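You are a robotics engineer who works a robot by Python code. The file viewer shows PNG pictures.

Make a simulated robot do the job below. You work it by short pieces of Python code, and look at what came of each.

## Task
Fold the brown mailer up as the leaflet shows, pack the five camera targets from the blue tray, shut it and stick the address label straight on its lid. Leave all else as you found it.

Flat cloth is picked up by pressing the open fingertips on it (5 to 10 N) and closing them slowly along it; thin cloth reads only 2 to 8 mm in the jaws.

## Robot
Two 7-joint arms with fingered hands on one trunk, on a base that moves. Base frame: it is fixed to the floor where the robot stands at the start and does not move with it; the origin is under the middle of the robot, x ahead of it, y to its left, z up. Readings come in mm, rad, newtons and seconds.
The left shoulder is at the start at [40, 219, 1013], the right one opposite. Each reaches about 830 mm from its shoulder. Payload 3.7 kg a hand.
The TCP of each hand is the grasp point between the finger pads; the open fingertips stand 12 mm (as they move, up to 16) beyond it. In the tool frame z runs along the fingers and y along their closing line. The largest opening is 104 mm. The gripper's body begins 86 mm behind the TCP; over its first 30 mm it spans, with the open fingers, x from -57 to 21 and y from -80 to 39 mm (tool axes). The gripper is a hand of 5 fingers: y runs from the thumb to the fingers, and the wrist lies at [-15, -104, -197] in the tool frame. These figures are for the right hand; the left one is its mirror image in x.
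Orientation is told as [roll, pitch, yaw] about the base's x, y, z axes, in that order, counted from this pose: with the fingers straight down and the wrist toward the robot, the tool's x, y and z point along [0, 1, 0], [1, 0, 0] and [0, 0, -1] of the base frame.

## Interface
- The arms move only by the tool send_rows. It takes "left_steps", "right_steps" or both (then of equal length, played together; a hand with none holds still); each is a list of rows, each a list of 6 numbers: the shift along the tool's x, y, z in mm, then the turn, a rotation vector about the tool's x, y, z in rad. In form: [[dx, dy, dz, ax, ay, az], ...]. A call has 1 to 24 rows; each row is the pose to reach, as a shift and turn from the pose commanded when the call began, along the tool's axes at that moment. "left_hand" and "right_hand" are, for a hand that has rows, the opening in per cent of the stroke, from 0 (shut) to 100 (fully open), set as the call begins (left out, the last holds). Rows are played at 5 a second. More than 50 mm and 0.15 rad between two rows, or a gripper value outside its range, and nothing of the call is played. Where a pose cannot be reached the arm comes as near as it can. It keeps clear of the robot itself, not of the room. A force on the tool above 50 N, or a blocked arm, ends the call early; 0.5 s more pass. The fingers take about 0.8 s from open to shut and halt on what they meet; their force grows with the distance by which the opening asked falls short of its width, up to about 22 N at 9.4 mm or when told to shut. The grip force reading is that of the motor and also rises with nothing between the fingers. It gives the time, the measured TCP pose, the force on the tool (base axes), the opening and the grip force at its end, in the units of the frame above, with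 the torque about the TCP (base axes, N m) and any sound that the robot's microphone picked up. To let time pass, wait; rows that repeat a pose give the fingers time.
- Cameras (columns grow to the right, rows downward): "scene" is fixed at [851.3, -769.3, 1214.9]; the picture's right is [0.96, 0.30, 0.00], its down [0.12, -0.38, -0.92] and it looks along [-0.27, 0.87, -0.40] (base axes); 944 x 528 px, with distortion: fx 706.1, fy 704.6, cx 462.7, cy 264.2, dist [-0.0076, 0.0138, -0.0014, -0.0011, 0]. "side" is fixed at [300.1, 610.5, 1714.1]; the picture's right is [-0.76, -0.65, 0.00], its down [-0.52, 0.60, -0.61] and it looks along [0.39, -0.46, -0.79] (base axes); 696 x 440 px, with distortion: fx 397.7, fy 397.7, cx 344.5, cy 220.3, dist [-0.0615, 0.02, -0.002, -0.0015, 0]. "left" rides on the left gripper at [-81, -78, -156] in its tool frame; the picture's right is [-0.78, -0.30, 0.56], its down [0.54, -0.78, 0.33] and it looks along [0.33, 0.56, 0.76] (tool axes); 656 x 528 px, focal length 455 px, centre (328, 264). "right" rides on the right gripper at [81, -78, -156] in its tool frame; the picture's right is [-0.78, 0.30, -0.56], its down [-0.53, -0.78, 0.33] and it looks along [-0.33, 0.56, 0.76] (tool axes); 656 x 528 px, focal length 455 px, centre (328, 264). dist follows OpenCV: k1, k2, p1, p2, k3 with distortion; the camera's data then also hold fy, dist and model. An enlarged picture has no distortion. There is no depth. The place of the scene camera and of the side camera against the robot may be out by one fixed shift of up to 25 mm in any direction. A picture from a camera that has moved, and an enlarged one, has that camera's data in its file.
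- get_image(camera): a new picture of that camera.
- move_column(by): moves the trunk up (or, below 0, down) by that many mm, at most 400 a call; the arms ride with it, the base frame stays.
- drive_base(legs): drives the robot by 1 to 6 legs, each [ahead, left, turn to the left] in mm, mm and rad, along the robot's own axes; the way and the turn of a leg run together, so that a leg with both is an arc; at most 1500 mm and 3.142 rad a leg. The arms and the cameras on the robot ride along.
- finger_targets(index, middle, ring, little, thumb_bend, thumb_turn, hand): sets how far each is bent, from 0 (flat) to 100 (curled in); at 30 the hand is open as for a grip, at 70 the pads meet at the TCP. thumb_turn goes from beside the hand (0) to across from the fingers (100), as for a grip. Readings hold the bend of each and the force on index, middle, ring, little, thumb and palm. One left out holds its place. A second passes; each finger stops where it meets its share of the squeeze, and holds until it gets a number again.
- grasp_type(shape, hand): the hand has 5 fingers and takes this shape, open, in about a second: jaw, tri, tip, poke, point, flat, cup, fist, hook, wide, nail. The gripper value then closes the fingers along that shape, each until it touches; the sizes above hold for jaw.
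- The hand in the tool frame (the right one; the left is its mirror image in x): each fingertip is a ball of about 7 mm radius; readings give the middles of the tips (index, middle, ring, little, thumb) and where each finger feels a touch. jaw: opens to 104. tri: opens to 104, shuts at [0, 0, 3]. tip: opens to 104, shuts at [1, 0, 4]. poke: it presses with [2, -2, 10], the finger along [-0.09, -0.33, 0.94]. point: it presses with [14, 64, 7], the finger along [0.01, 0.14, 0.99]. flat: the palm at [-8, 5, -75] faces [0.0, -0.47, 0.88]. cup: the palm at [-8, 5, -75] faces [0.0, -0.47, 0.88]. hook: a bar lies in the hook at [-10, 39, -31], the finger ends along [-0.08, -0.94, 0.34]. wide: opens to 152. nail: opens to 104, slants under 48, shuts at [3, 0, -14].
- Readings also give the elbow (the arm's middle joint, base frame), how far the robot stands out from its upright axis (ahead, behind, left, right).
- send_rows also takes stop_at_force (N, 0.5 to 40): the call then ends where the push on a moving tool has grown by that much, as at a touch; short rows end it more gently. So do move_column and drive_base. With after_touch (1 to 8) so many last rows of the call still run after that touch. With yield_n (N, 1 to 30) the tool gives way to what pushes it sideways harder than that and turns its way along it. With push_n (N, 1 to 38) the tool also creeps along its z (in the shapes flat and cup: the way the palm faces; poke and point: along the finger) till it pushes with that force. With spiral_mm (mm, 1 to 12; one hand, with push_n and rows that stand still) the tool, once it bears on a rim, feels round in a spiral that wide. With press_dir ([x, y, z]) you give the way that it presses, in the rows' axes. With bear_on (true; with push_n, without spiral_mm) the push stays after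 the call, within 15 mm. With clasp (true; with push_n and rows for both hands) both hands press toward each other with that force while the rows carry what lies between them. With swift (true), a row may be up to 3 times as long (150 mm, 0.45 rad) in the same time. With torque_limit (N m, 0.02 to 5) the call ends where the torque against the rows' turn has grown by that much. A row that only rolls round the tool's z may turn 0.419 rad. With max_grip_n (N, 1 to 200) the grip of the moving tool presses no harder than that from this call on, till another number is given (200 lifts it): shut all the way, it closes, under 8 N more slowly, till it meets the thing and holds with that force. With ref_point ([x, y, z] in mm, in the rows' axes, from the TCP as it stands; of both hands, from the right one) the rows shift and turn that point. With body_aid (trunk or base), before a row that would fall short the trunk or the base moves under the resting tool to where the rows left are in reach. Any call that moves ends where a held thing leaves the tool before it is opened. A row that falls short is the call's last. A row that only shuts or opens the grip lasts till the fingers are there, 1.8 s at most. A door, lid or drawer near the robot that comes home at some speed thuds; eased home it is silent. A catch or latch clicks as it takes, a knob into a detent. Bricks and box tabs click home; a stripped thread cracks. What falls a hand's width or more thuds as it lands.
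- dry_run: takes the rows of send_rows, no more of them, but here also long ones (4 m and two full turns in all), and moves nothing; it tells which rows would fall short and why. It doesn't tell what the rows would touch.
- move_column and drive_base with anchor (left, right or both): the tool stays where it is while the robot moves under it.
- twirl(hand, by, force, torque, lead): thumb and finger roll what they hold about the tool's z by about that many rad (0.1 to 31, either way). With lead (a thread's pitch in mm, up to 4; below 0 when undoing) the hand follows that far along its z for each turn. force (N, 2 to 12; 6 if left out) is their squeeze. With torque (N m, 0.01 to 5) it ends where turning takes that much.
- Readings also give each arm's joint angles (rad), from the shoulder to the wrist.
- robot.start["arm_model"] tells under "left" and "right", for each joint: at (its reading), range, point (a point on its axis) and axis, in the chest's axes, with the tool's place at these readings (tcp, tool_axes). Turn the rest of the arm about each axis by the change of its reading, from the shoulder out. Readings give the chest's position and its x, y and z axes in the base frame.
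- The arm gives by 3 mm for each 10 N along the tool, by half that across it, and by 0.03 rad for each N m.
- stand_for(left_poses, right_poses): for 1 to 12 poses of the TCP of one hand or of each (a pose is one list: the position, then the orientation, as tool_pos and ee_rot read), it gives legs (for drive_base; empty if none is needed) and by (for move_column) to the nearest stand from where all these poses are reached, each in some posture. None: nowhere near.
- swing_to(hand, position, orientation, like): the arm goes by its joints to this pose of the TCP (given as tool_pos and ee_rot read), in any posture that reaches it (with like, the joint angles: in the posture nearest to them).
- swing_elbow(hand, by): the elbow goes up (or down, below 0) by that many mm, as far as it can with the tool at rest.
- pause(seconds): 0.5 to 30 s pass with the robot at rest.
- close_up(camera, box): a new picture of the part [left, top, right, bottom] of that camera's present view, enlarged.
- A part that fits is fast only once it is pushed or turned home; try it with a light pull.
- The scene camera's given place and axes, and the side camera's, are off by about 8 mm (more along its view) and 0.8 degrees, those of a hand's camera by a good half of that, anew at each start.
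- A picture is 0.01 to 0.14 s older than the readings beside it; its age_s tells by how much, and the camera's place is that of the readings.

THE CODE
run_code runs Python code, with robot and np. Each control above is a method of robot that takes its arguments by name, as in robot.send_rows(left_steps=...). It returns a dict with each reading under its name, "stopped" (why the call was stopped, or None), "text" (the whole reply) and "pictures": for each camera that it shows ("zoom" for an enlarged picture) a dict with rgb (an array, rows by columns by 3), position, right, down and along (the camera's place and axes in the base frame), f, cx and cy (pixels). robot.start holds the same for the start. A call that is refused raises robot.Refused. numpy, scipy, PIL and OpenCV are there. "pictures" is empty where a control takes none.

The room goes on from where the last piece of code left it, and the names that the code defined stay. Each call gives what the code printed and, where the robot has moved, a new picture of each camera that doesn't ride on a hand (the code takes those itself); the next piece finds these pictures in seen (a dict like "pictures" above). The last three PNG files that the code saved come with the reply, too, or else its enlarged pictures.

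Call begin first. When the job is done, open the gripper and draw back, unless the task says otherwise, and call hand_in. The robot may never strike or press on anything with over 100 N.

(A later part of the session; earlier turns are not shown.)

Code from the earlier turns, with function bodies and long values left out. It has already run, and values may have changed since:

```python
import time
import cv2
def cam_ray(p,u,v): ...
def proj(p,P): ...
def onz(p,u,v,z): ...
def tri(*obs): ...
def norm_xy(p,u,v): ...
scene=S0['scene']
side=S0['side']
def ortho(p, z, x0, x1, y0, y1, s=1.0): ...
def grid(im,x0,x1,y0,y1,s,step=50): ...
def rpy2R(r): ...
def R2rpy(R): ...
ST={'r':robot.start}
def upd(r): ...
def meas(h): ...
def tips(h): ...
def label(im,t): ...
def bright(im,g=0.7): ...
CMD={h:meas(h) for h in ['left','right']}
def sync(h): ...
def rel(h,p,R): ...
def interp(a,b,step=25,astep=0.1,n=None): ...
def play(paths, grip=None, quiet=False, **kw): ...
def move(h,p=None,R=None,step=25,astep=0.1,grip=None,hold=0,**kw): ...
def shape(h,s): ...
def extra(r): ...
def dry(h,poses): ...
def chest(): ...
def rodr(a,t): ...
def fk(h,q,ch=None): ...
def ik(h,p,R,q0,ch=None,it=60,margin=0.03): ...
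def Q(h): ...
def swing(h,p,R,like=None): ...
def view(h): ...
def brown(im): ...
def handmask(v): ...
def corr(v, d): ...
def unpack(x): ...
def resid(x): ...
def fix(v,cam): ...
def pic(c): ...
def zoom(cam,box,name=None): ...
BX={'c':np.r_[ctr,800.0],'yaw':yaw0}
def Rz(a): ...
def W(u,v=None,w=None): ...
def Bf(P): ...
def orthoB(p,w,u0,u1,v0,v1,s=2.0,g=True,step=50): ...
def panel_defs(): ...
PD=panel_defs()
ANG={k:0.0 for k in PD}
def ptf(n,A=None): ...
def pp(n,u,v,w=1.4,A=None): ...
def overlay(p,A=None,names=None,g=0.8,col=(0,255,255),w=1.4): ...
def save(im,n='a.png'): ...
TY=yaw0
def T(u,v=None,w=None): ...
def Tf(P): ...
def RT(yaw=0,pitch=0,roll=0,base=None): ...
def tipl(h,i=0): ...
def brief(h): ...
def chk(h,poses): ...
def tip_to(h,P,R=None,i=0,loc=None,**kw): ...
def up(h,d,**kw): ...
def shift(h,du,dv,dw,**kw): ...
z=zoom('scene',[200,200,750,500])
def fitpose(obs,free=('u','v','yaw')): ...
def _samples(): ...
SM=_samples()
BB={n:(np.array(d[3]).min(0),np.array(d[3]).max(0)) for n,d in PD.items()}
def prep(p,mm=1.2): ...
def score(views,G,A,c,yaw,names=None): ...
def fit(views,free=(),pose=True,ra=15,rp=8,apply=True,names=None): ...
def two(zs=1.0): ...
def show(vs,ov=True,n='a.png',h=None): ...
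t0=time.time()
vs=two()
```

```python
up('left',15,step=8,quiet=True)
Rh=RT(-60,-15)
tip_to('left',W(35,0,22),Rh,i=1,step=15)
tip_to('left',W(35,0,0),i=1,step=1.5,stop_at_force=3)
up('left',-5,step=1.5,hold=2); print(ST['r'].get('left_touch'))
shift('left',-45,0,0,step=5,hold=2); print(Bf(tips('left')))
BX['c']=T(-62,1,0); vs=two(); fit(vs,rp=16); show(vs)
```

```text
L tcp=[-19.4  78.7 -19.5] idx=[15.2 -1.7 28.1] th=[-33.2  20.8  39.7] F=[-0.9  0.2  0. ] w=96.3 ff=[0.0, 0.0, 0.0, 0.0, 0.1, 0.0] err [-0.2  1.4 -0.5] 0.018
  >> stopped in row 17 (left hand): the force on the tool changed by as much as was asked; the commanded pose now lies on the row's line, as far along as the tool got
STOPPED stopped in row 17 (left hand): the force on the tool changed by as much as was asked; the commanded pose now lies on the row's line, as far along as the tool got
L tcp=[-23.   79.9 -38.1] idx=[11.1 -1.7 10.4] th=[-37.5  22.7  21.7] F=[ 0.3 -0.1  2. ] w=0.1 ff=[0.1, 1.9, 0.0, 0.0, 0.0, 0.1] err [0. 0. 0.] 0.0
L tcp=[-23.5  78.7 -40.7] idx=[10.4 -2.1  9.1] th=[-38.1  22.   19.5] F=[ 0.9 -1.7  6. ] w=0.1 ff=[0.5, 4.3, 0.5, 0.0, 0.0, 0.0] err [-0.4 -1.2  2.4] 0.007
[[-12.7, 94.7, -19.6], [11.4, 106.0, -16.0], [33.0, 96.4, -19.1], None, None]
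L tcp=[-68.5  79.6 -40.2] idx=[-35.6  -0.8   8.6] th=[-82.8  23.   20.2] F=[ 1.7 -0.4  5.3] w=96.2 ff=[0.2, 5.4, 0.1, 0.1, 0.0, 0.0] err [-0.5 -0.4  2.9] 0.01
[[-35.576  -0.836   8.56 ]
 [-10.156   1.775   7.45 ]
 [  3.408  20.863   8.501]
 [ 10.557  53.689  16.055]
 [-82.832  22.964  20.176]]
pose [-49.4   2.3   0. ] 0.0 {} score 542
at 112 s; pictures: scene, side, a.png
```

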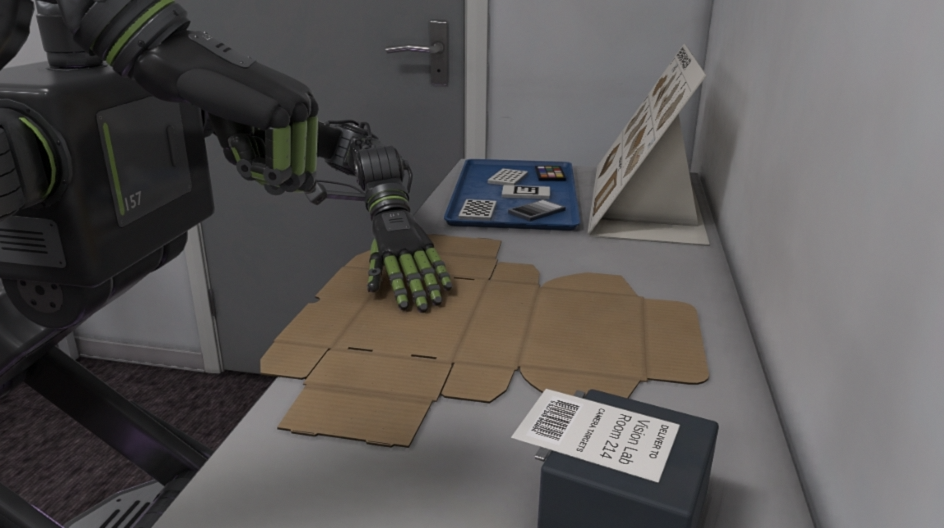

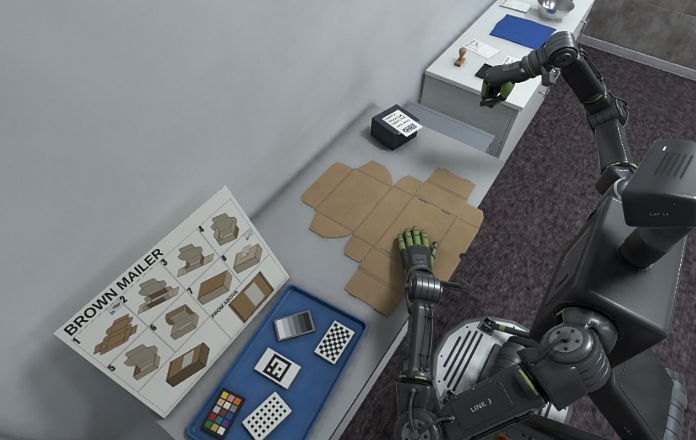

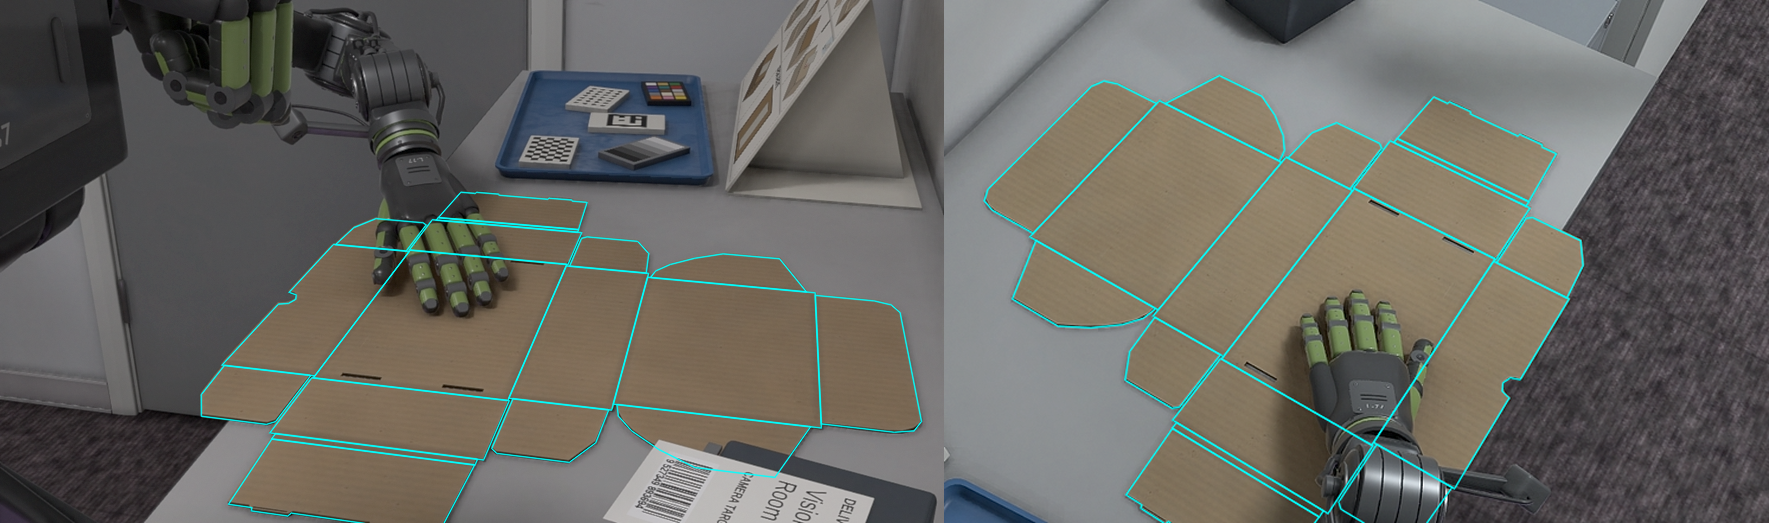

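```python
up('left',60,step=15,quiet=True)
shape('left','jaw'); move('left',grip=100,hold=2,quiet=True)
Rh=RT(-85,1)
move('left',W(25,10,70),Rh,quiet=True); move('left',W(25,10,24),Rh,step=15,quiet=True)
move('left',W(25,10,5),Rh,step=1.5,stop_at_force=3)
up('left',-4,step=1.5,hold=2)
shape('right','point'); print(ST['r']['right_fingertips'])
IDX={'right':np.array([14,64,0.]),'left':np.array([-14,64,0.])}
def pose_tip(h,Pb,R,loc=None):
    loc=IDX[h] if loc is None else np.array(loc,float); return (W(Pb)-R@loc,R)
def Aw(**k): return {**ANG,**k}
def front_pose(th):
    f=np.clip((th-10)/80,0,1)
    return pose_tip('right',pp('front',-131,-30,-7.5,Aw(front=th)),RT(50-25*f,-70+45*f))
pre=[pose_tip('right',(-200,-200,150),RT(40,-45)),pose_tip('right',(-175,-70,30),RT(50,-70)),pose_tip('right',(-165,-60,-22),RT(50,-70)),front_pose(-12),front_pose(30),front_pose(60),front_pose(90),front_pose(130)]
chk('right',pre); print(dry('right',pre))
```

```text
>> stopped in row 7 (left hand): the force on the tool changed by as much as was asked; the commanded pose now lies on the row's line, as far along as the tool got
STOPPED stopped in row 7 (left hand): the force on the tool changed by as much as was asked; the commanded pose now lies on the row's line, as far along as the tool got
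L tcp=[24.5  8.5 16.9] idx=[ 23.8 -50.6  12.4] th=[19.5 67.4 17.5] F=[0.9 0.5 2.9] w=97.7 ff=[0.0, 1.7, 0.0, 0.1, 0.0, 0.1] err [0. 0. 0.] 0.0
L tcp=[24.3  8.1 15.1] idx=[ 23.6 -51.   11.2] th=[19.2 68.7 14.8] F=[-0.4  0.8  6.9] w=96.9 ff=[0.0, 6.8, 0.0, 0.0, 0.1, 0.0] err [-0.2 -0.4  2.2] 0.01
[[14.3, 66.9, -1.1], [-10.0, -7.7, -55.3], [-24.2, -9.7, -57.7], [-36.9, -10.7, -59.4], [18.9, 31.7, -26.2]]
 q [ 1.66  2.47 -1.87  2.48  2.83 -0.72 -1.55] err 30.1 0.067 elbow [-705. -417.  187.] wrist [-413. -425.  157.]
 q [ 1.96  2.33 -2.54  2.48  2.83 -0.63 -2.  ] err 114.1 0.211 elbow [-658. -442.  120.] wrist [-383. -359.   61.]
 q [ 1.9   2.25 -2.54  2.48  2.83 -0.55 -2.03] err 144.8 0.299 elbow [-646. -457.  138.] wrist [-381. -357.   59.]
 q [ 1.98  2.12 -2.54  2.48  2.83 -0.45 -1.94] err 167.1 0.336 elbow [-607. -480.  138.] wrist [-351. -351.   75.]
 q [ 2.02  2.   -2.54  2.48  2.83 -0.29 -1.84] err 122.0 0.243 elbow [-573. -497.  148.] wrist [-331. -344.   87.]
 q [ 1.53  0.93 -2.54  2.48  2.15  1.16 -1.04] err 46.1 0.087 elbow [-274. -452.  191.] wrist [-322. -210.   32.]
 q [ 1.93  0.77 -2.54  2.48  2.83  1.01 -0.99] err 78.3 0.15 elbow [-244. -415.  284.] wrist [-263. -183.  105.]
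 q [ 1.94  0.77 -2.54  2.48  2.83  1.04 -1.  ] err 45.6 0.138 elbow [-245. -416.  285.] wrist [-262. -184.  107.]
right hand would fall short: row 1, 2, 3, 4, 5, 6, 7, 8 (row 1: joint 4 at its end (1 is at the shoulder); short by 105.0 mm and 0.314 rad; the last pose is in reach with the trunk moved by 100.0 mm; with body_aid the robot looks for a place from which the rows are in reach)
right fingertips at the last pose, as now bent (base frame): [[525.0, -72.0, 851.0], [462.0, -137.0, 873.0], [466.0, -152.0, 877.0], [470.0, -164.0, 881.0], [489.0, -89.0, 862.0]]
at 125 s; pictures: scene, side
```

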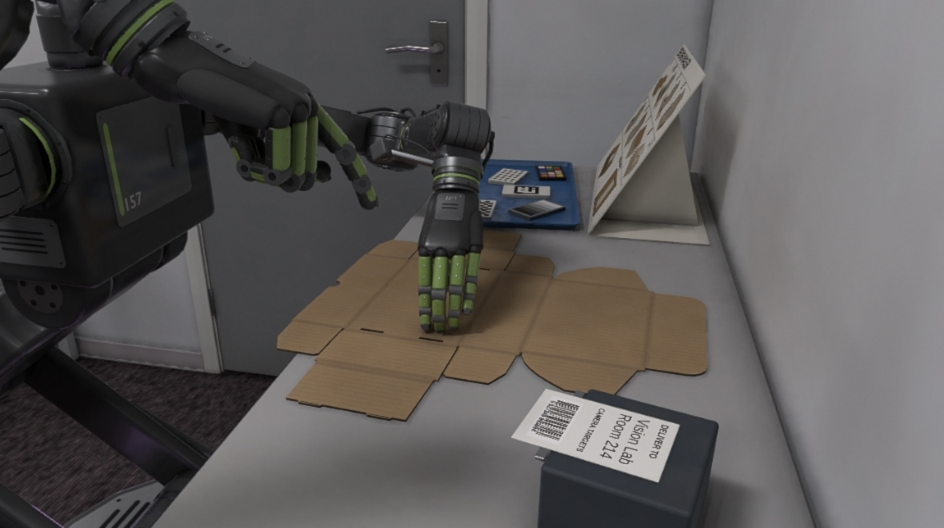

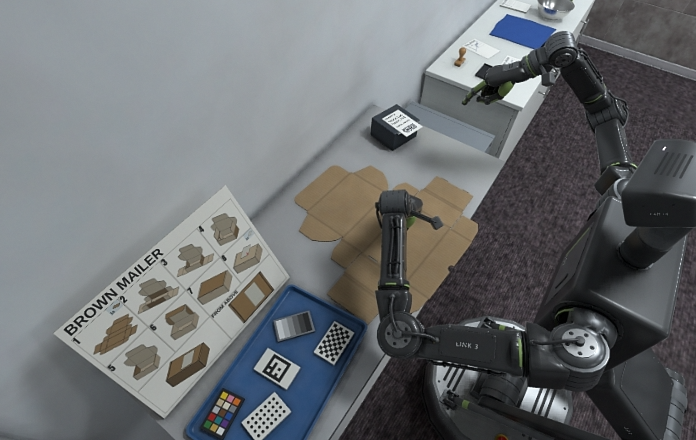

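```python
def setpose(p,pairs,w=2.8):
    # pairs: [((u,v) in blank, (px,py))]
    A_=np.array([a for a,b in pairs],float); B_=np.array([onz(p,*b,800+w)[:2] for a,b in pairs])
    a=A_-A_.mean(0); b=B_-B_.mean(0); y=np.arctan2((a[:,0]*b[:,1]-a[:,1]*b[:,0]).sum(),(a*b).sum())
    BX['yaw']=y; BX['c']=np.r_[B_.mean(0)-Rz(y)[:2,:2]@A_.mean(0),800]
    print(Tf(BX['c']).round(1),np.degrees(y-TY).round(1))
SC=fix(scene,'scene'); SD=fix(side,'side')
setpose(SC,[((65,-265.5),(405,419)),((-65,-265.5),(287,398)),((65,265.5),(521,232))])
vs=two(); fit(vs); show(vs)
```

```text
[-42.9  46.7   0. ] -4.2
pose [-42.2  44.2   0. ] -4.7 {} score 553
at 127 s; pictures: a.png
```

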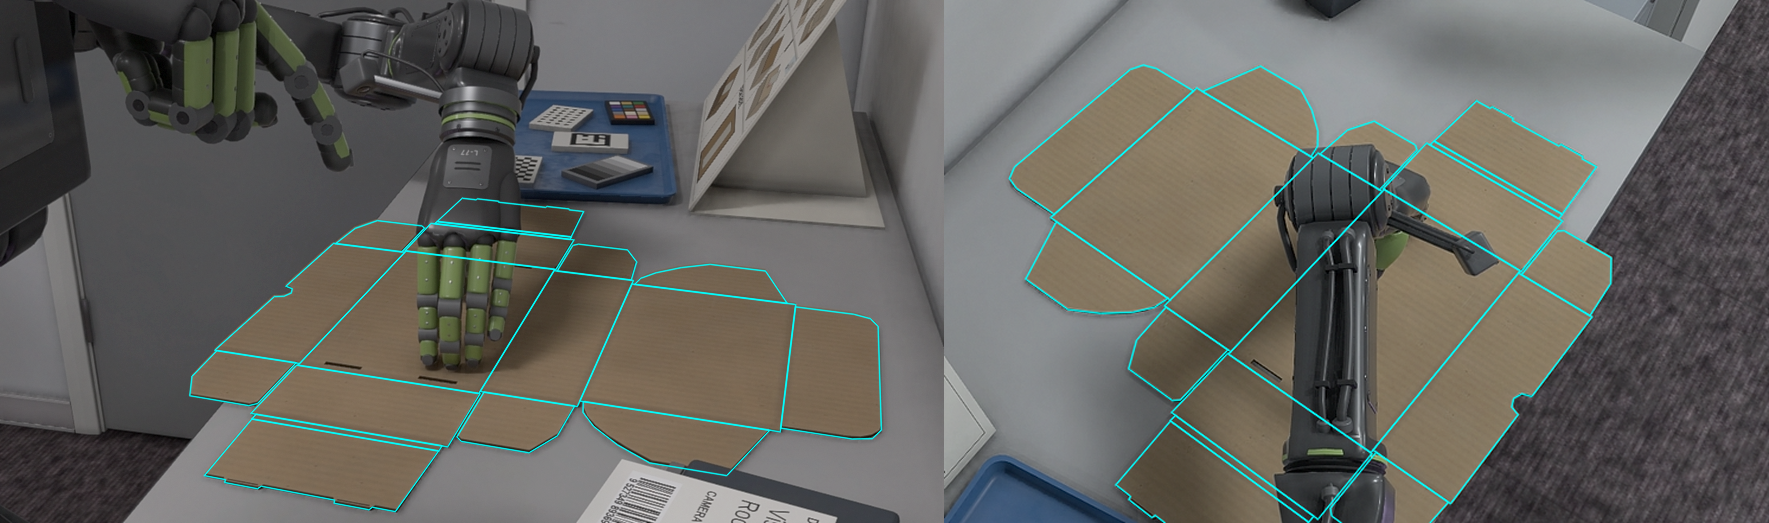

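```python
def chk(h,poses,dz=0,q=None):
    c,C=chest(); ch=(c+[0,0,dz],C)
    cur=CMD[h] if dz==0 or q is not None else (CMD[h][0]+[0,0,dz],CMD[h][1]); q=Q(h) if q is None else q
    for P in poses:
        for a in interp(cur,P,60,0.3): q,e1,e2=ik(h,*a,q,ch)
        cur=P; pts=fk(h,q,ch)[2]
        print(' q',q.round(2),'err',round(e1,1),round(e2,3),'elbow',Tf(pts[3]).round(0),'wrist',Tf(pts[5]).round(0))
print(Tf(fk('right',Q('right'))[2][1]))
IDX={'right':np.array([14,65,-1.]),'left':np.array([-14,65,-1.])}
def front_pose(th,v=-50):
    f=np.clip((th-10)/80,0,1)
    return pose_tip('right',pp('front',-132,v,-7.5,Aw(front=th)),RT(55-20*f,-62+42*f))
pre=[pose_tip('right',(-130,-200,120),RT(40,-20)),pose_tip('right',(-175,-90,30),RT(55,-45)),pose_tip('right',(-160,-80,-22),RT(55,-62)),front_pose(-12),front_pose(30),front_pose(60),front_pose(90),front_pose(130)]
for dz in (100,180):
    print(dz); chk('right',pre,dz)
```

```text
[-470.68  -203.709  215.434]
100
 q [ 1.15  1.81 -1.66  2.48  1.27 -0.18  0.03] err 47.7 0.115 elbow [-522. -517.  336.] wrist [-310. -349.  222.]
 q [ 1.16  1.05 -2.5   2.29 -1.52 -0.96  2.23] err 0.0 0.0 elbow [-322. -472.  234.] wrist [-367. -249.   49.]
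 q [ 0.87  0.76 -2.38  1.78 -1.78 -1.33  2.51] err 0.2 0.0 elbow [-296. -411.  150.] wrist [-347. -236.  -79.]
 q [ 0.91  0.69 -2.32  1.75 -1.7  -1.27  2.53] err 0.0 0.0 elbow [-278. -393.  148.] wrist [-314. -208.  -77.]
 q [ 1.02  0.85 -2.3   2.13 -1.42 -1.1   2.21] err 0.0 0.0 elbow [-290. -431.  188.] wrist [-336. -200.   13.]
 q [ 1.16  0.89 -2.22  2.44 -0.78 -1.1   1.8 ] err 0.0 0.0 elbow [-281. -440.  220.] wrist [-337. -174.  109.]
 q [ 1.52  0.7  -2.21  2.48 -0.07 -1.21  1.78] err 18.6 0.011 elbow [-218. -395.  291.] wrist [-291. -134.  178.]
 q [ 1.57  0.74 -2.21  2.42 -0.04 -1.11  1.77] err 0.0 0.0 elbow [-225. -405.  303.] wrist [-266. -142.  180.]
180
 q [ 1.44  1.66 -2.33  2.48 -0.51 -0.32  1.53] err 18.1 0.039 elbow [-486. -521.  384.] wrist [-344. -315.  230.]
 q [ 0.96  0.88 -2.44  2.   -1.59 -1.08  2.35] err 0.0 0.0 elbow [-306. -441.  262.] wrist [-367. -249.   49.]
 q [ 0.7   0.59 -2.33  1.4  -1.79 -1.43  2.66] err 0.0 0.0 elbow [-307. -369.  179.] wrist [-347. -236.  -80.]
 q [ 0.73  0.53 -2.29  1.37 -1.74 -1.37  2.69] err 0.0 0.0 elbow [-292. -352.  178.] wrist [-314. -208.  -77.]
 q [ 0.85  0.72 -2.27  1.83 -1.52 -1.16  2.37] err 0.0 0.0 elbow [-292. -401.  222.] wrist [-336. -200.   13.]
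 q [ 0.96  0.82 -2.19  2.19 -0.98 -1.05  1.94] err 0.0 0.0 elbow [-290. -425.  255.] wrist [-337. -174.  109.]
 q [ 1.14  0.76 -2.1   2.36 -0.32 -1.17  1.67] err 0.2 0.0 elbow [-255. -410.  287.] wrist [-307. -138.  188.]
 q [ 1.2   0.76 -2.07  2.24 -0.26 -1.04  1.69] err 0.0 0.0 elbow [-249. -410.  298.] wrist [-266. -142.  180.]
at 127 s; pictures: none, as the robot has not moved
```

```python
up('left',12,step=4,quiet=True)
r=upd(robot.move_column(by=170,anchor='left')); print(extra(r),r['stopped'],r['chest position']); sync('left'); sync('right'); print(brief('left'))
move('right',W(-60,-300,200),RT(35,-10),step=30)
def fing(h,**k):
    r=upd(robot.finger_targets(hand=h,**k)); e=extra(r)
    if e: print('  >>',e)
    return r
shape('right','poke'); r=fing('right',index=8); print(r['right_bend'],r['right_fingertips'])
def zoomat(cam,P,hw_mm,name=None):
    c=SC if cam=='scene' else SD; a=proj(c,P)[0]; hw=hw_mm*c['f']/((np.array(P)-c['position'])@c['along']); H,Wd=c['rgb'].shape[:2]; hh=hw*H/Wd
    x0=np.clip(a[0]-hw,0,Wd-2*hw); y0=np.clip(a[1]-hh,0,H-2*hh)
    return zoom(cam,[x0,y0,x0+2*hw,y0+2*hh],name)
def marks(v,Ps,im=None,r=7,col=(255,0,0)):
    im=np.ascontiguousarray(bright(v['rgb'],.8)) if im is None else im
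    for P in np.atleast_2d(Ps):
        a=proj(v,P)[0]; rr=r*v['f']/((P-v['position'])@v['along']); cv2.circle(im,(int(a[0]),int(a[1])),max(1,int(rr)),col,1,cv2.LINE_AA)
    return im
P=meas('right')[0]; v1=zoomat('scene',P+[0,0,40],170); v2=zoomat('side',P+[0,0,40],170)
save(np.hstack([marks(v1,tips('right')),cv2.resize(marks(v2,tips('right')),(826,v1['rgb'].shape[0]))]))
```

```text
None [105.9, -72.0, 1185.9]
L tcp=[ 19.4 -34.7  22.9] idx=[ 23.5 -93.7  18.3] th=[ 9.3 23.5 22.9] F=[ 0.7 -0.4  0.3] w=97.8 ff=[0.0, 0.1, 0.0, 0.0, 0.0, 0.0]
R tcp=[ -60.2 -297.9  203.5] idx=[ -16.9 -250.6  214.6] th=[ -49.8 -269.4  235.7] F=[ 0.3  0.6 -0.3] w=0.0 ff=[0.1, 0.0, 0.1, 0.0, 0.0, 0.0] err [-0.2  2.1  3.5] 0.005
[57.0, 93.0, 95.0, 96.0, 100.0, 100.0] [[5.3, 15.7, 6.8], [-9.0, -2.9, -47.5], [-25.2, -6.6, -55.0], [-37.7, -8.4, -61.8], [5.8, -3.2, -41.0]]
at 141 s; pictures: scene, side, a.png
```

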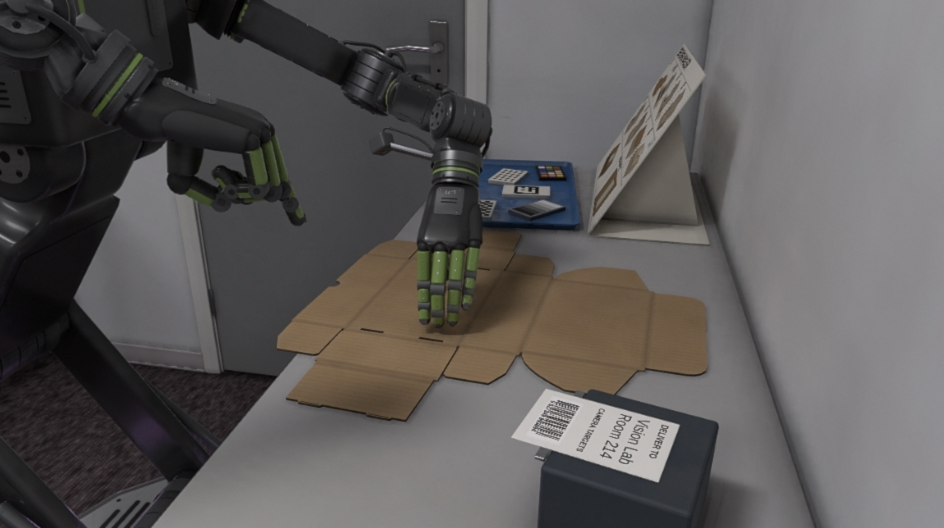

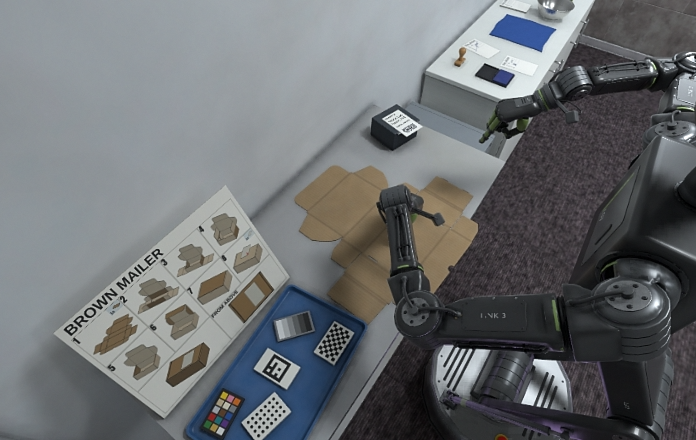

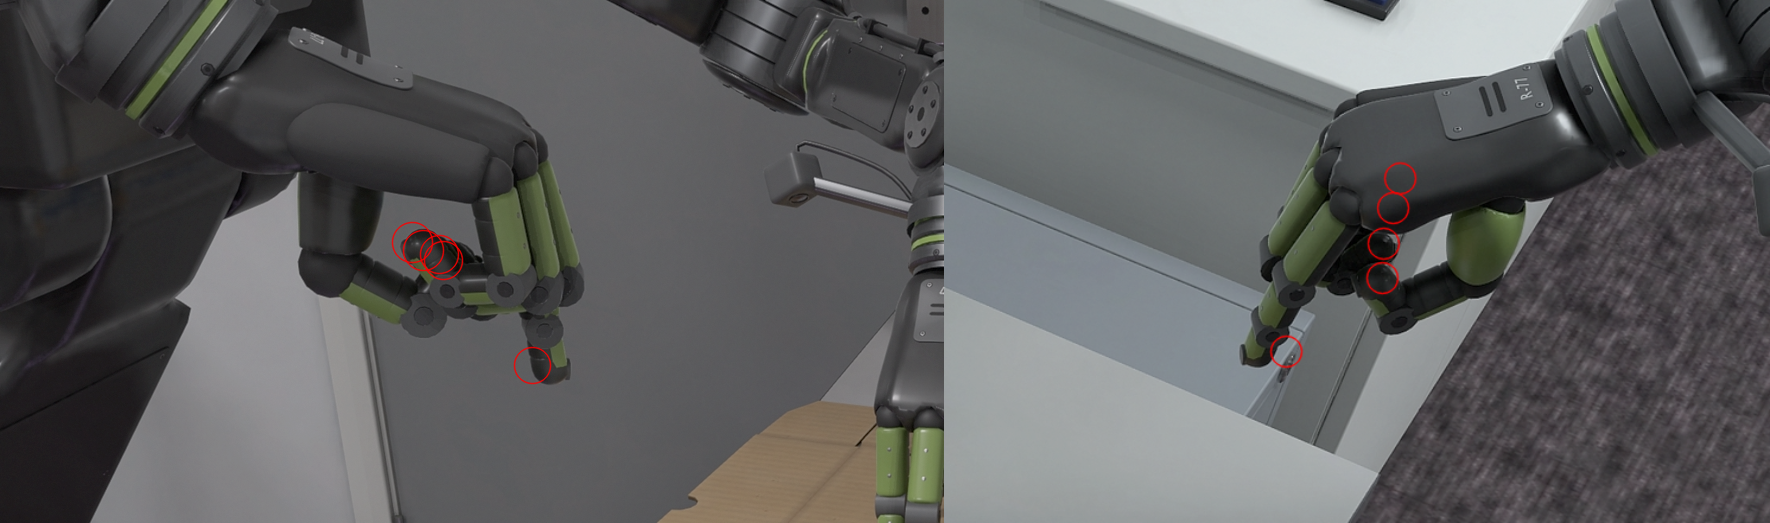

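```python
for k in range(2):
    r=upd(robot.pause(seconds=2)); print(r['right_bend'],r['right_fingertips'])
r=fing('right',index=8); print(r['right_bend'],r['right_fingertips'])
r=upd(robot.pause(seconds=2)); print(r['right_bend'],r['right_fingertips'])
P=meas('right')[0]; v1=zoomat('scene',P+[0,0,40],170); v2=zoomat('side',P+[0,0,40],170)
save(np.hstack([marks(v1,tips('right')),cv2.resize(marks(v2,tips('right')),(826,v1['rgb'].shape[0]))]))
```

```text
[19.0, 93.0, 95.0, 96.0, 100.0, 100.0] [[8.8, 73.3, -4.4], [-9.0, -2.9, -47.5], [-25.2, -6.6, -55.0], [-37.7, -8.4, -61.8], [5.8, -3.2, -41.0]]
[7.0, 93.0, 95.0, 96.0, 100.0, 100.0] [[10.1, 86.7, -14.3], [-9.0, -2.9, -47.5], [-25.2, -6.6, -55.0], [-37.7, -8.4, -61.8], [5.8, -3.2, -41.0]]
[7.0, 93.0, 95.0, 96.0, 100.0, 100.0] [[10.1, 87.8, -14.9], [-9.0, -2.9, -47.5], [-25.2, -6.6, -55.0], [-37.7, -8.4, -61.8], [5.8, -3.2, -41.0]]
[6.0, 93.0, 95.0, 96.0, 100.0, 100.0] [[9.6, 87.9, -15.8], [-9.0, -2.9, -47.5], [-25.2, -6.6, -55.0], [-37.7, -8.4, -61.8], [5.8, -3.2, -41.0]]
at 151 s; pictures: scene, side, a.png
```

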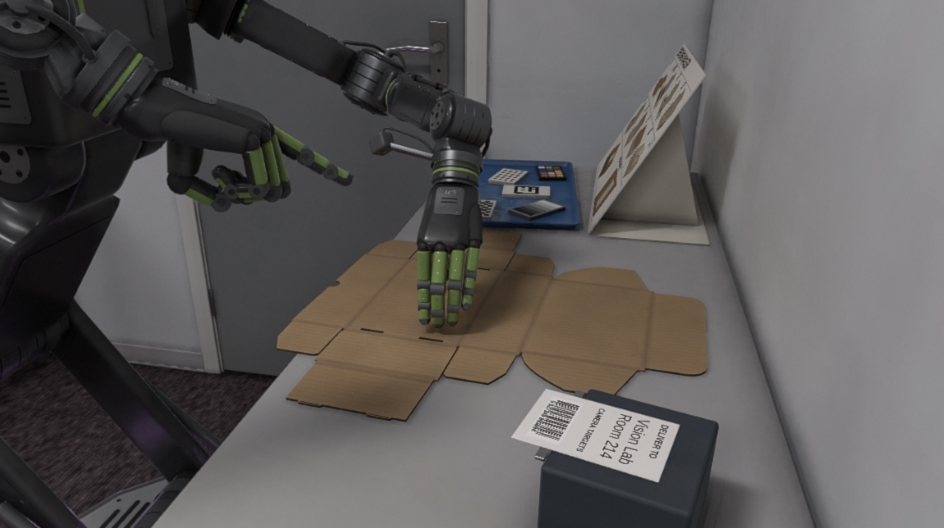

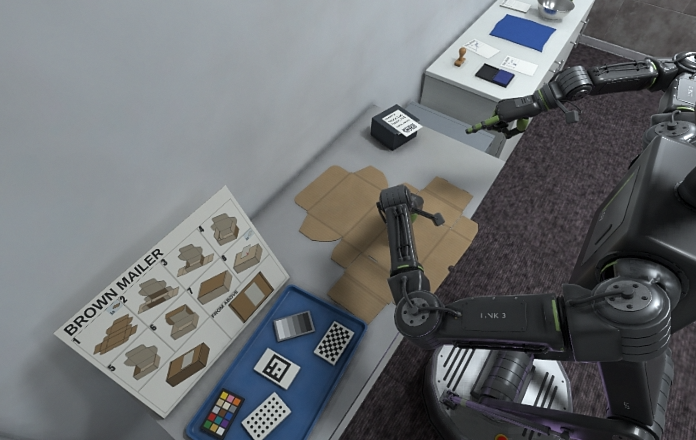

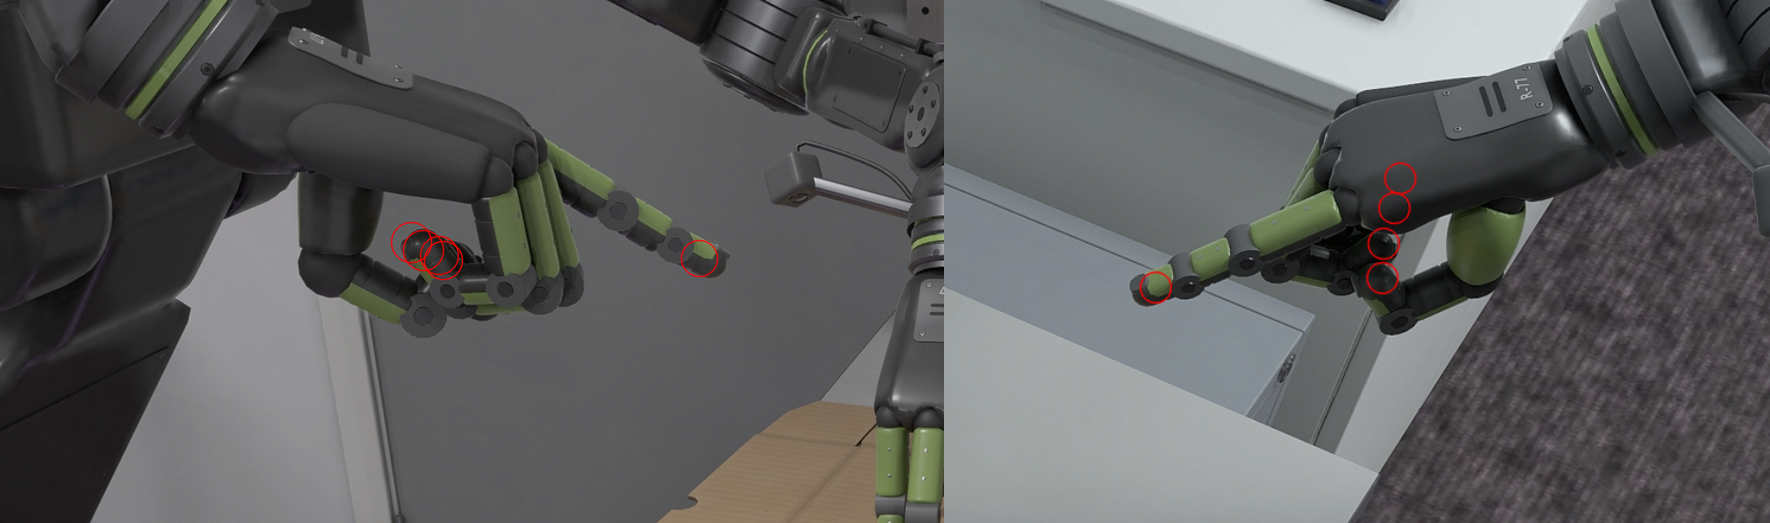

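```python
k=696/826
X,e=tri((v1,712,261),(v2,(1146-944)*k,290*k)); p,R=meas('right'); print(R.T@(X-p),e)
IDX={'right':np.array([10,91,-13.]),'left':np.array([-10,91,-13.])}
Rh=RT(-85,1.5)
move('left',W(25,10,26),Rh,step=15,quiet=True)
move('left',W(25,10,5),Rh,step=1.5,stop_at_force=3)
up('left',-4,step=1.5,hold=2)
def front_pose(th,v=-50):
    f=np.clip((th-10)/80,0,1)
    return pose_tip('right',pp('front',-131,v,-7.5,Aw(front=th)),RT(50-15*f,-35+30*f))
pre=[pose_tip('right',(-150,-170,120),RT(45,-10)),pose_tip('right',(-180,-100,40),RT(50,-30)),pose_tip('right',(-165,-90,-22),RT(50,-35)),front_pose(-14),front_pose(30),front_pose(60),front_pose(90),front_pose(130)]
chk('right',pre); print(dry('right',pre))
```

```text
[ 10.021  91.91  -13.691] [0.5, 0.5]
  >> stopped in row 9 (left hand): the force on the tool changed by as much as was asked; the commanded pose now lies on the row's line, as far along as the tool got
STOPPED stopped in row 9 (left hand): the force on the tool changed by as much as was asked; the commanded pose now lies on the row's line, as far along as the tool got
L tcp=[25.5 10.7 16.6] idx=[ 24.7 -48.4  11.8] th=[20.5 69.5 16.8] F=[0.3 0.8 1.2] w=97.7 ff=[0.0, 1.0, 0.0, 0.1, 0.0, 0.0] err [0. 0. 0.] 0.0
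L tcp=[26.  10.9 16.3] idx=[ 25.1 -48.2  12.1] th=[21.  69.7 15.9] F=[-1.4  1.2  5.9] w=97.8 ff=[0.0, 5.3, 0.0, 0.1, 0.1, 0.0] err [0.4 0.2 3.7] 0.01
 q [ 0.86  1.63 -1.68  2.48  0.28 -0.28  0.83] err 41.9 0.091 elbow [-469. -522.  385.] wrist [-326. -314.  234.]
 q [ 0.65  1.16 -2.03  2.26 -1.28 -0.75  1.93] err 0.0 0.0 elbow [-389. -487.  267.] wrist [-396. -244.  102.]
 q [ 0.57  0.96 -2.    1.93 -1.52 -0.83  2.22] err 0.0 0.0 elbow [-370. -453.  217.] wrist [-383. -239.   17.]
 q [ 0.61  0.85 -1.94  1.89 -1.37 -0.76  2.14] err 0.0 0.0 elbow [-346. -431.  201.] wrist [-342. -202.   17.]
 q [ 0.68  0.94 -1.92  2.2  -0.9  -0.81  1.71] err 0.0 0.0 elbow [-347. -449.  226.] wrist [-350. -185.   97.]
 q [ 0.86  0.9  -1.9   2.4  -0.35 -1.04  1.42] err 0.1 0.0 elbow [-313. -441.  244.] wrist [-334. -158.  171.]
 q [ 1.04  0.8  -1.8   2.44  0.15 -1.26  1.34] err 0.0 0.0 elbow [-267. -417.  265.] wrist [-296. -127.  227.]
 q [ 1.09  0.8  -1.78  2.32  0.23 -1.13  1.3 ] err 0.0 0.0 elbow [-262. -418.  276.] wrist [-256. -130.  219.]
right hand would fall short: row 1, 2, 3 (row 1: joint 4 at its end (1 is at the shoulder); short by 138.0 mm and 0.122 rad; another posture of the arm reaches the last pose; with body_aid the robot looks for a place from which the rows are in reach)
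right fingertips at the last pose, as now bent (base frame): [[524.0, -45.0, 860.0], [459.0, -115.0, 882.0], [464.0, -131.0, 890.0], [470.0, -142.0, 896.0], [450.0, -103.0, 876.0]]
at 159 s; pictures: scene, side
```

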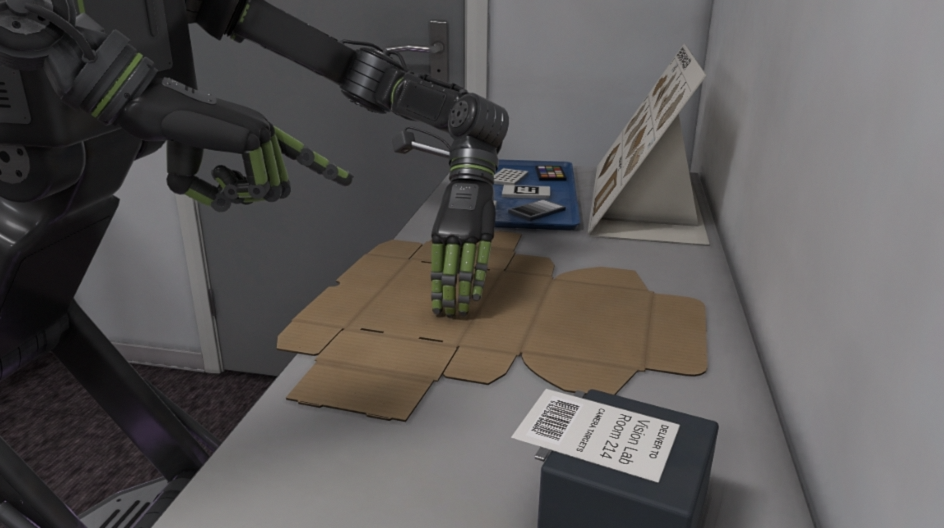

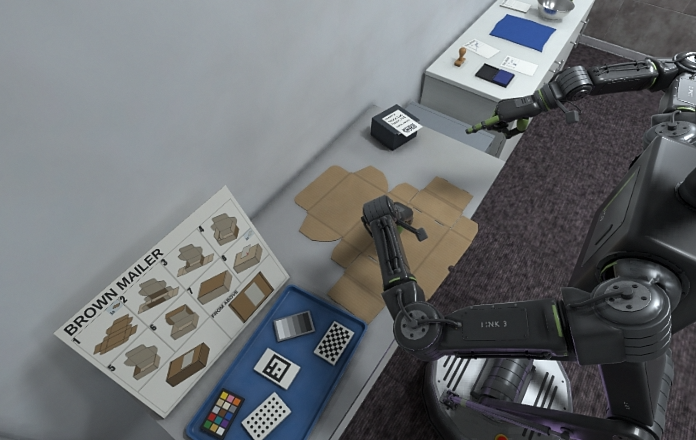

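```python
up('left',14,step=4,quiet=True)
r=upd(robot.drive_base(legs=[[-70,0,0]],anchor='left')); print(extra(r),r['stopped'],r['chest position']); sync('left'); sync('right'); print(brief('left'),Q('left'))
pre=[pose_tip('right',(-150,-220,90),RT(40,-15)),pose_tip('right',(-180,-100,30),RT(50,-30)),pose_tip('right',(-165,-90,-22),RT(50,-35)),front_pose(-14),front_pose(30),front_pose(60),front_pose(90),front_pose(130)]
chk('right',pre); print(dry('right',pre))
chk('left',[(W(25,10,14),Rh)])
```

```text
None [35.3, -79.1, 1185.9]
L tcp=[26.1 13.  27.1] idx=[ 25.3 -46.1  22.3] th=[21.  71.8 27.3] F=[ 0.4 -0.4 -0.4] w=97.8 ff=[0.0, 0.1, 0.1, 0.1, 0.0, 0.0] [ 1.103  0.265 -1.141  0.929  1.583 -1.201 -1.108]
 q [ 0.82  1.59 -1.66  2.42 -0.2  -0.36  1.31] err 0.0 0.0 elbow [-530. -522.  376.] wrist [-388. -320.  217.]
 q [ 0.55  1.12 -1.69  2.14 -1.15 -0.51  1.93] err 0.1 0.0 elbow [-459. -482.  253.] wrist [-396. -244.   92.]
 q [ 0.46  0.96 -1.65  1.84 -1.56 -0.56  2.31] err 0.0 0.0 elbow [-452. -452.  207.] wrist [-383. -239.   17.]
 q [ 0.51  0.83 -1.59  1.77 -1.41 -0.48  2.19] err 0.0 0.0 elbow [-428. -426.  187.] wrist [-342. -202.   17.]
 q [ 0.66  0.92 -1.67  2.07 -0.7  -0.6   1.6 ] err 0.0 0.0 elbow [-413. -444.  220.] wrist [-350. -185.   97.]
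 q [ 0.93  0.88 -1.76  2.25 -0.13 -0.88  1.33] err 0.0 0.0 elbow [-368. -437.  253.] wrist [-334. -157.  171.]
 q [ 1.14  0.78 -1.74  2.25  0.34 -1.08  1.24] err 0.0 0.0 elbow [-323. -414.  284.] wrist [-296. -127.  227.]
 q [ 1.17  0.76 -1.73  2.11  0.41 -0.97  1.18] err 0.0 0.0 elbow [-316. -409.  289.] wrist [-256. -130.  219.]
every row is in reach
right fingertips at the last pose, as now bent (base frame): [[522.0, -48.0, 856.0], [457.0, -118.0, 879.0], [463.0, -134.0, 886.0], [468.0, -145.0, 893.0], [449.0, -106.0, 873.0]]
 q [ 1.09  0.23 -1.14  0.87  1.58 -1.18 -1.15] err 0.0 0.0 elbow [-258.  290.  249.] wrist [ -2. 151. 214.]
at 165 s; pictures: scene, side
```

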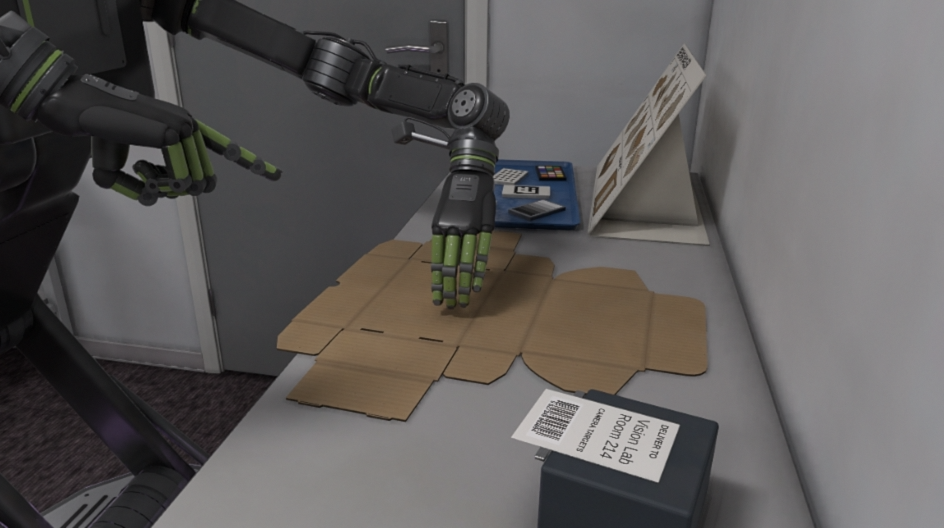

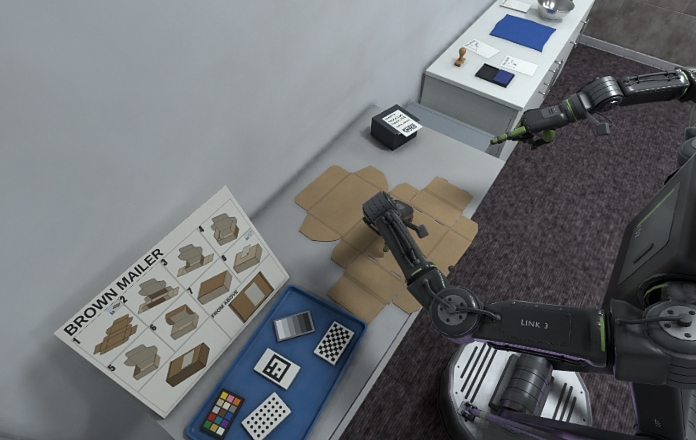

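```python
def press(h,P,R=None,depth=4,f=3):
    move(h,P,R,step=1.5,stop_at_force=f,quiet=True); up(h,-depth,step=1.5,hold=2)
def via(h,poses,step=20,astep=0.08,hold=0,**kw):
    path=[];cur=CMD[h]
    for P in poses: path+=interp(cur,P,step,astep); cur=P
    return play({h:path+[path[-1]]*hold},**kw)
def extra(r):
    ls=[l for l in r['text'].split('\n') if l.split(':')[0] not in robot.start and 'mean force' not in l and 'joints allow' not in l and 'touch' not in l.split(':')[0] and not (r.get('stopped') and r['stopped'] in l)]
    return ' | '.join(ls)
def mf(h,t=1.5):
    r=upd(robot.pause(seconds=t)); F=np.array(r[h+'_mean force'])@Rz(BX['yaw']); print(h,'meanF',F.round(2),r[h+'_finger forces'],r.get(h+'_touch')); return F
press('left',W(25,10,5),Rh)
via('right',pre[:3]); via('right',[front_pose(-14)],step=8,hold=1); mf('right')
via('right',[front_pose(t) for t in range(-10,41,4)],hold=1); mf('right'); 
ANG['front']=38; vs=two(); fit(vs,['front','feL','feR']); show(vs)
```

```text
STOPPED stopped in row 10 (left hand): the force on the tool changed by as much as was asked; the commanded pose now lies on the row's line, as far along as the tool got
L tcp=[25.2 12.4 15.4] idx=[ 24.4 -46.7  11.3] th=[20.1 71.2 14.8] F=[0.1 0.3 5. ] w=97.2 ff=[0.1, 4.9, 0.0, 0.0, 0.0, 0.1] err [-0.1  0.8  2.4] 0.01
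R tcp=[-201.4 -147.2  -82.7] idx=[-168.4  -92.7  -19.4] th=[-222.6 -163.5  -50.9] F=[-0.3  0.5 -0.1] w=80.4 ff=[0.0, 0.0, 0.0, 0.0, 0.0, 0.1] err [-1.   0.6  2.1] 0.002
R tcp=[-162.6 -107.4  -82. ] idx=[-129.6  -52.8  -18.7] th=[-183.9 -123.6  -50.2] F=[-0.7 -0.2  0.4] w=80.4 ff=[0.0, 0.0, 0.1, 0.0, 0.0, 0.1] err [-0.1  0.4  2.5] 0.003
right meanF [ 0.06 -0.15 -0.01] [0.0, 0.0, 0.1, 0.1, 0.1, 0.0] None
R tcp=[-173.4 -111.4  -19.4] idx=[-127.4  -48.7   36.3] th=[-191.6 -121.1   16.6] F=[-1.5 -1.3 -2.8] w=83.3 ff=[3.0, 0.0, 0.0, 0.1, 0.0, 0.0] err [-1.6  0.2 -0.9] 0.004
right meanF [-1.92 -0.95 -2.83] [3.3, 0.0, 0.0, 0.1, 0.0, 0.0] [[9.8, 83.4, -40.8], None, None, None, None]
pose [-41.2  44.5   0. ] -4.6 {'front': 25.7, 'feL': 17.1, 'feR': 15.0} score 412
at 186 s; pictures: scene, side, a.png
```

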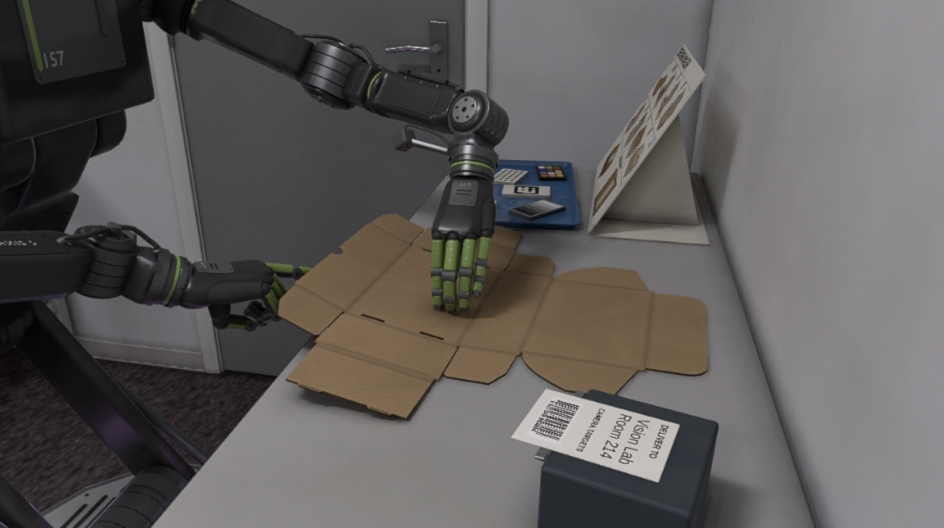

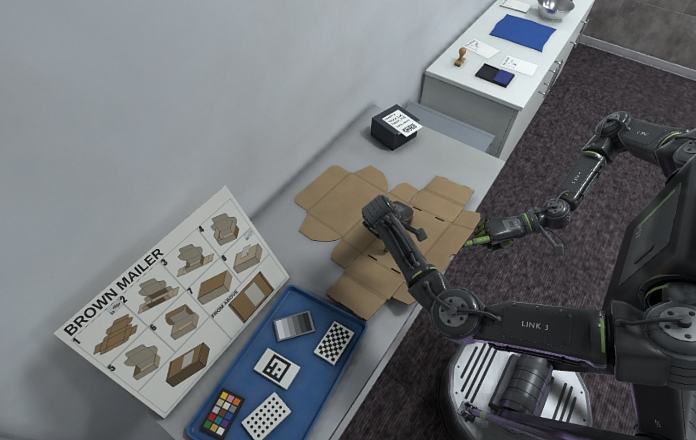

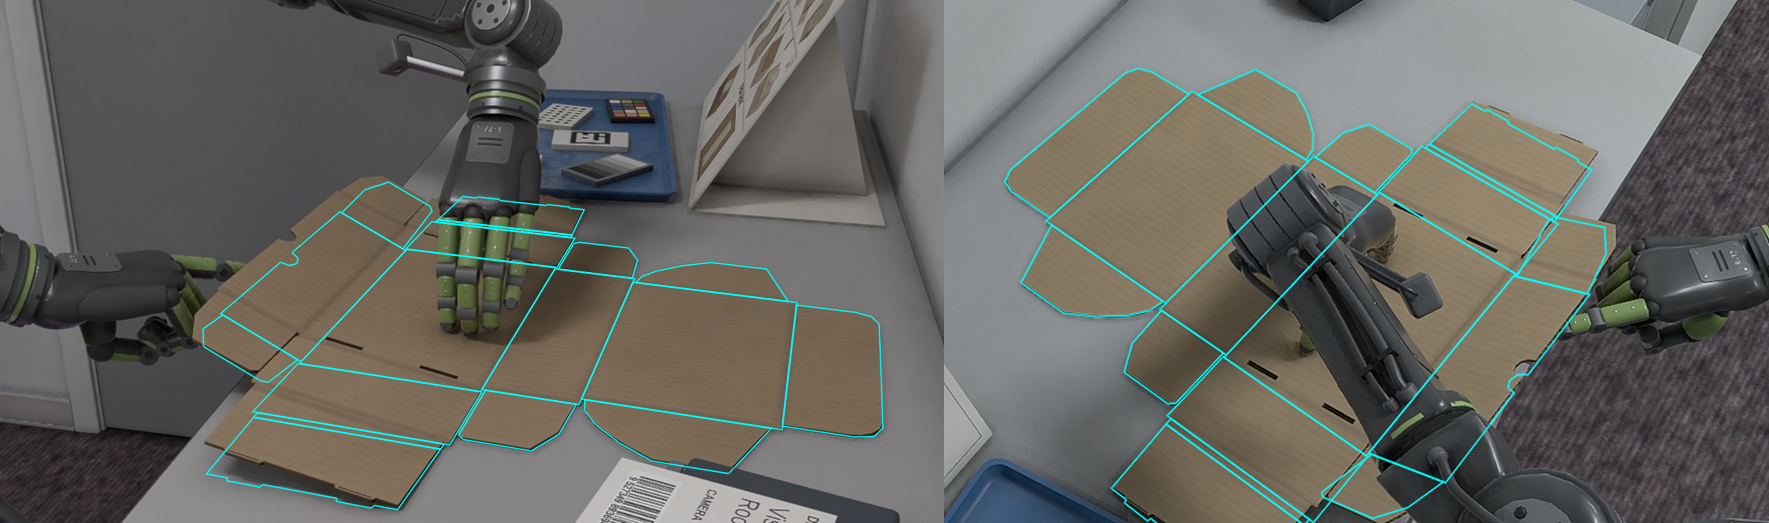

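```python
via('right',[front_pose(t) for t in range(36,-15,-5)],hold=1)
up('left',14,step=5,quiet=True)
ANG.update(front=5,feL=0,feR=0); vs=two(); fit(vs,['front'])
move('left',W(-42,10,28),RT(-88,1.5),step=15,quiet=True)
press('left',W(-42,10,5),depth=8)
print(Bf(tips('left')))
via('right',[front_pose(t) for t in range(-10,61,4)],hold=1); mf('right'); print(brief('left'))
ANG['front']=56; vs=two(); fit(vs,['front']); show(vs)
```

```text
R tcp=[-162.9 -107.6  -84.3] idx=[-131.9  -48.8  -10. ] th=[-184.2 -123.8  -52.6] F=[0.1 0.1 0.4] w=85.7 ff=[0.0, 0.1, 0.0, 0.0, 0.0, 0.1] err [-0.3  0.3  0.2] 0.004
pose [-41.4  45.4   0. ] -4.8 {'front': 4.7} score 578
STOPPED stopped in row 11 (left hand): the force on the tool changed by as much as was asked; the commanded pose now lies on the row's line, as far along as the tool got
L tcp=[-41.5   9.   14.4] idx=[-45.8 -48.6  11.4] th=[-43.8  68.1  12.2] F=[-1.4  1.9 10.3] w=101.7 ff=[0.1, 9.9, 0.0, 0.0, 0.0, 0.0] err [ 0.6 -2.5  5.5] 0.025
[[-45.843 -48.576  11.41 ]
 [-28.607 -49.495  10.158]
 [-12.272 -50.956  14.201]
 [  3.268 -46.979  32.658]
 [-43.774  68.125  12.176]]
R tcp=[-169.3 -111.     6.9] idx=[-118.5  -44.2   54.3] th=[-184.5 -116.3   45.2] F=[-2.2 -0.6 -3. ] w=82.7 ff=[3.6, 0.1, 0.0, 0.0, 0.0, 0.0] err [-2.5  1.1 -1.2] 0.011
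right meanF [-2.34  0.19 -2.94] [3.3, 0.0, 0.0, 0.0, 0.0, 0.0] [[12.3, 99.1, -23.6], None, None, None, None]
L tcp=[-41.4   7.7  15.2] idx=[-45.4 -49.9  12.3] th=[-43.9  66.8  12.9] F=[2.1 0.2 9.8] w=101.6 ff=[0.0, 9.0, 0.0, 0.1, 0.0, 0.1]
pose [-39.5  44.3   0. ] -4.9 {'front': 54.4} score 595
at 205 s; pictures: scene, side, a.png
```

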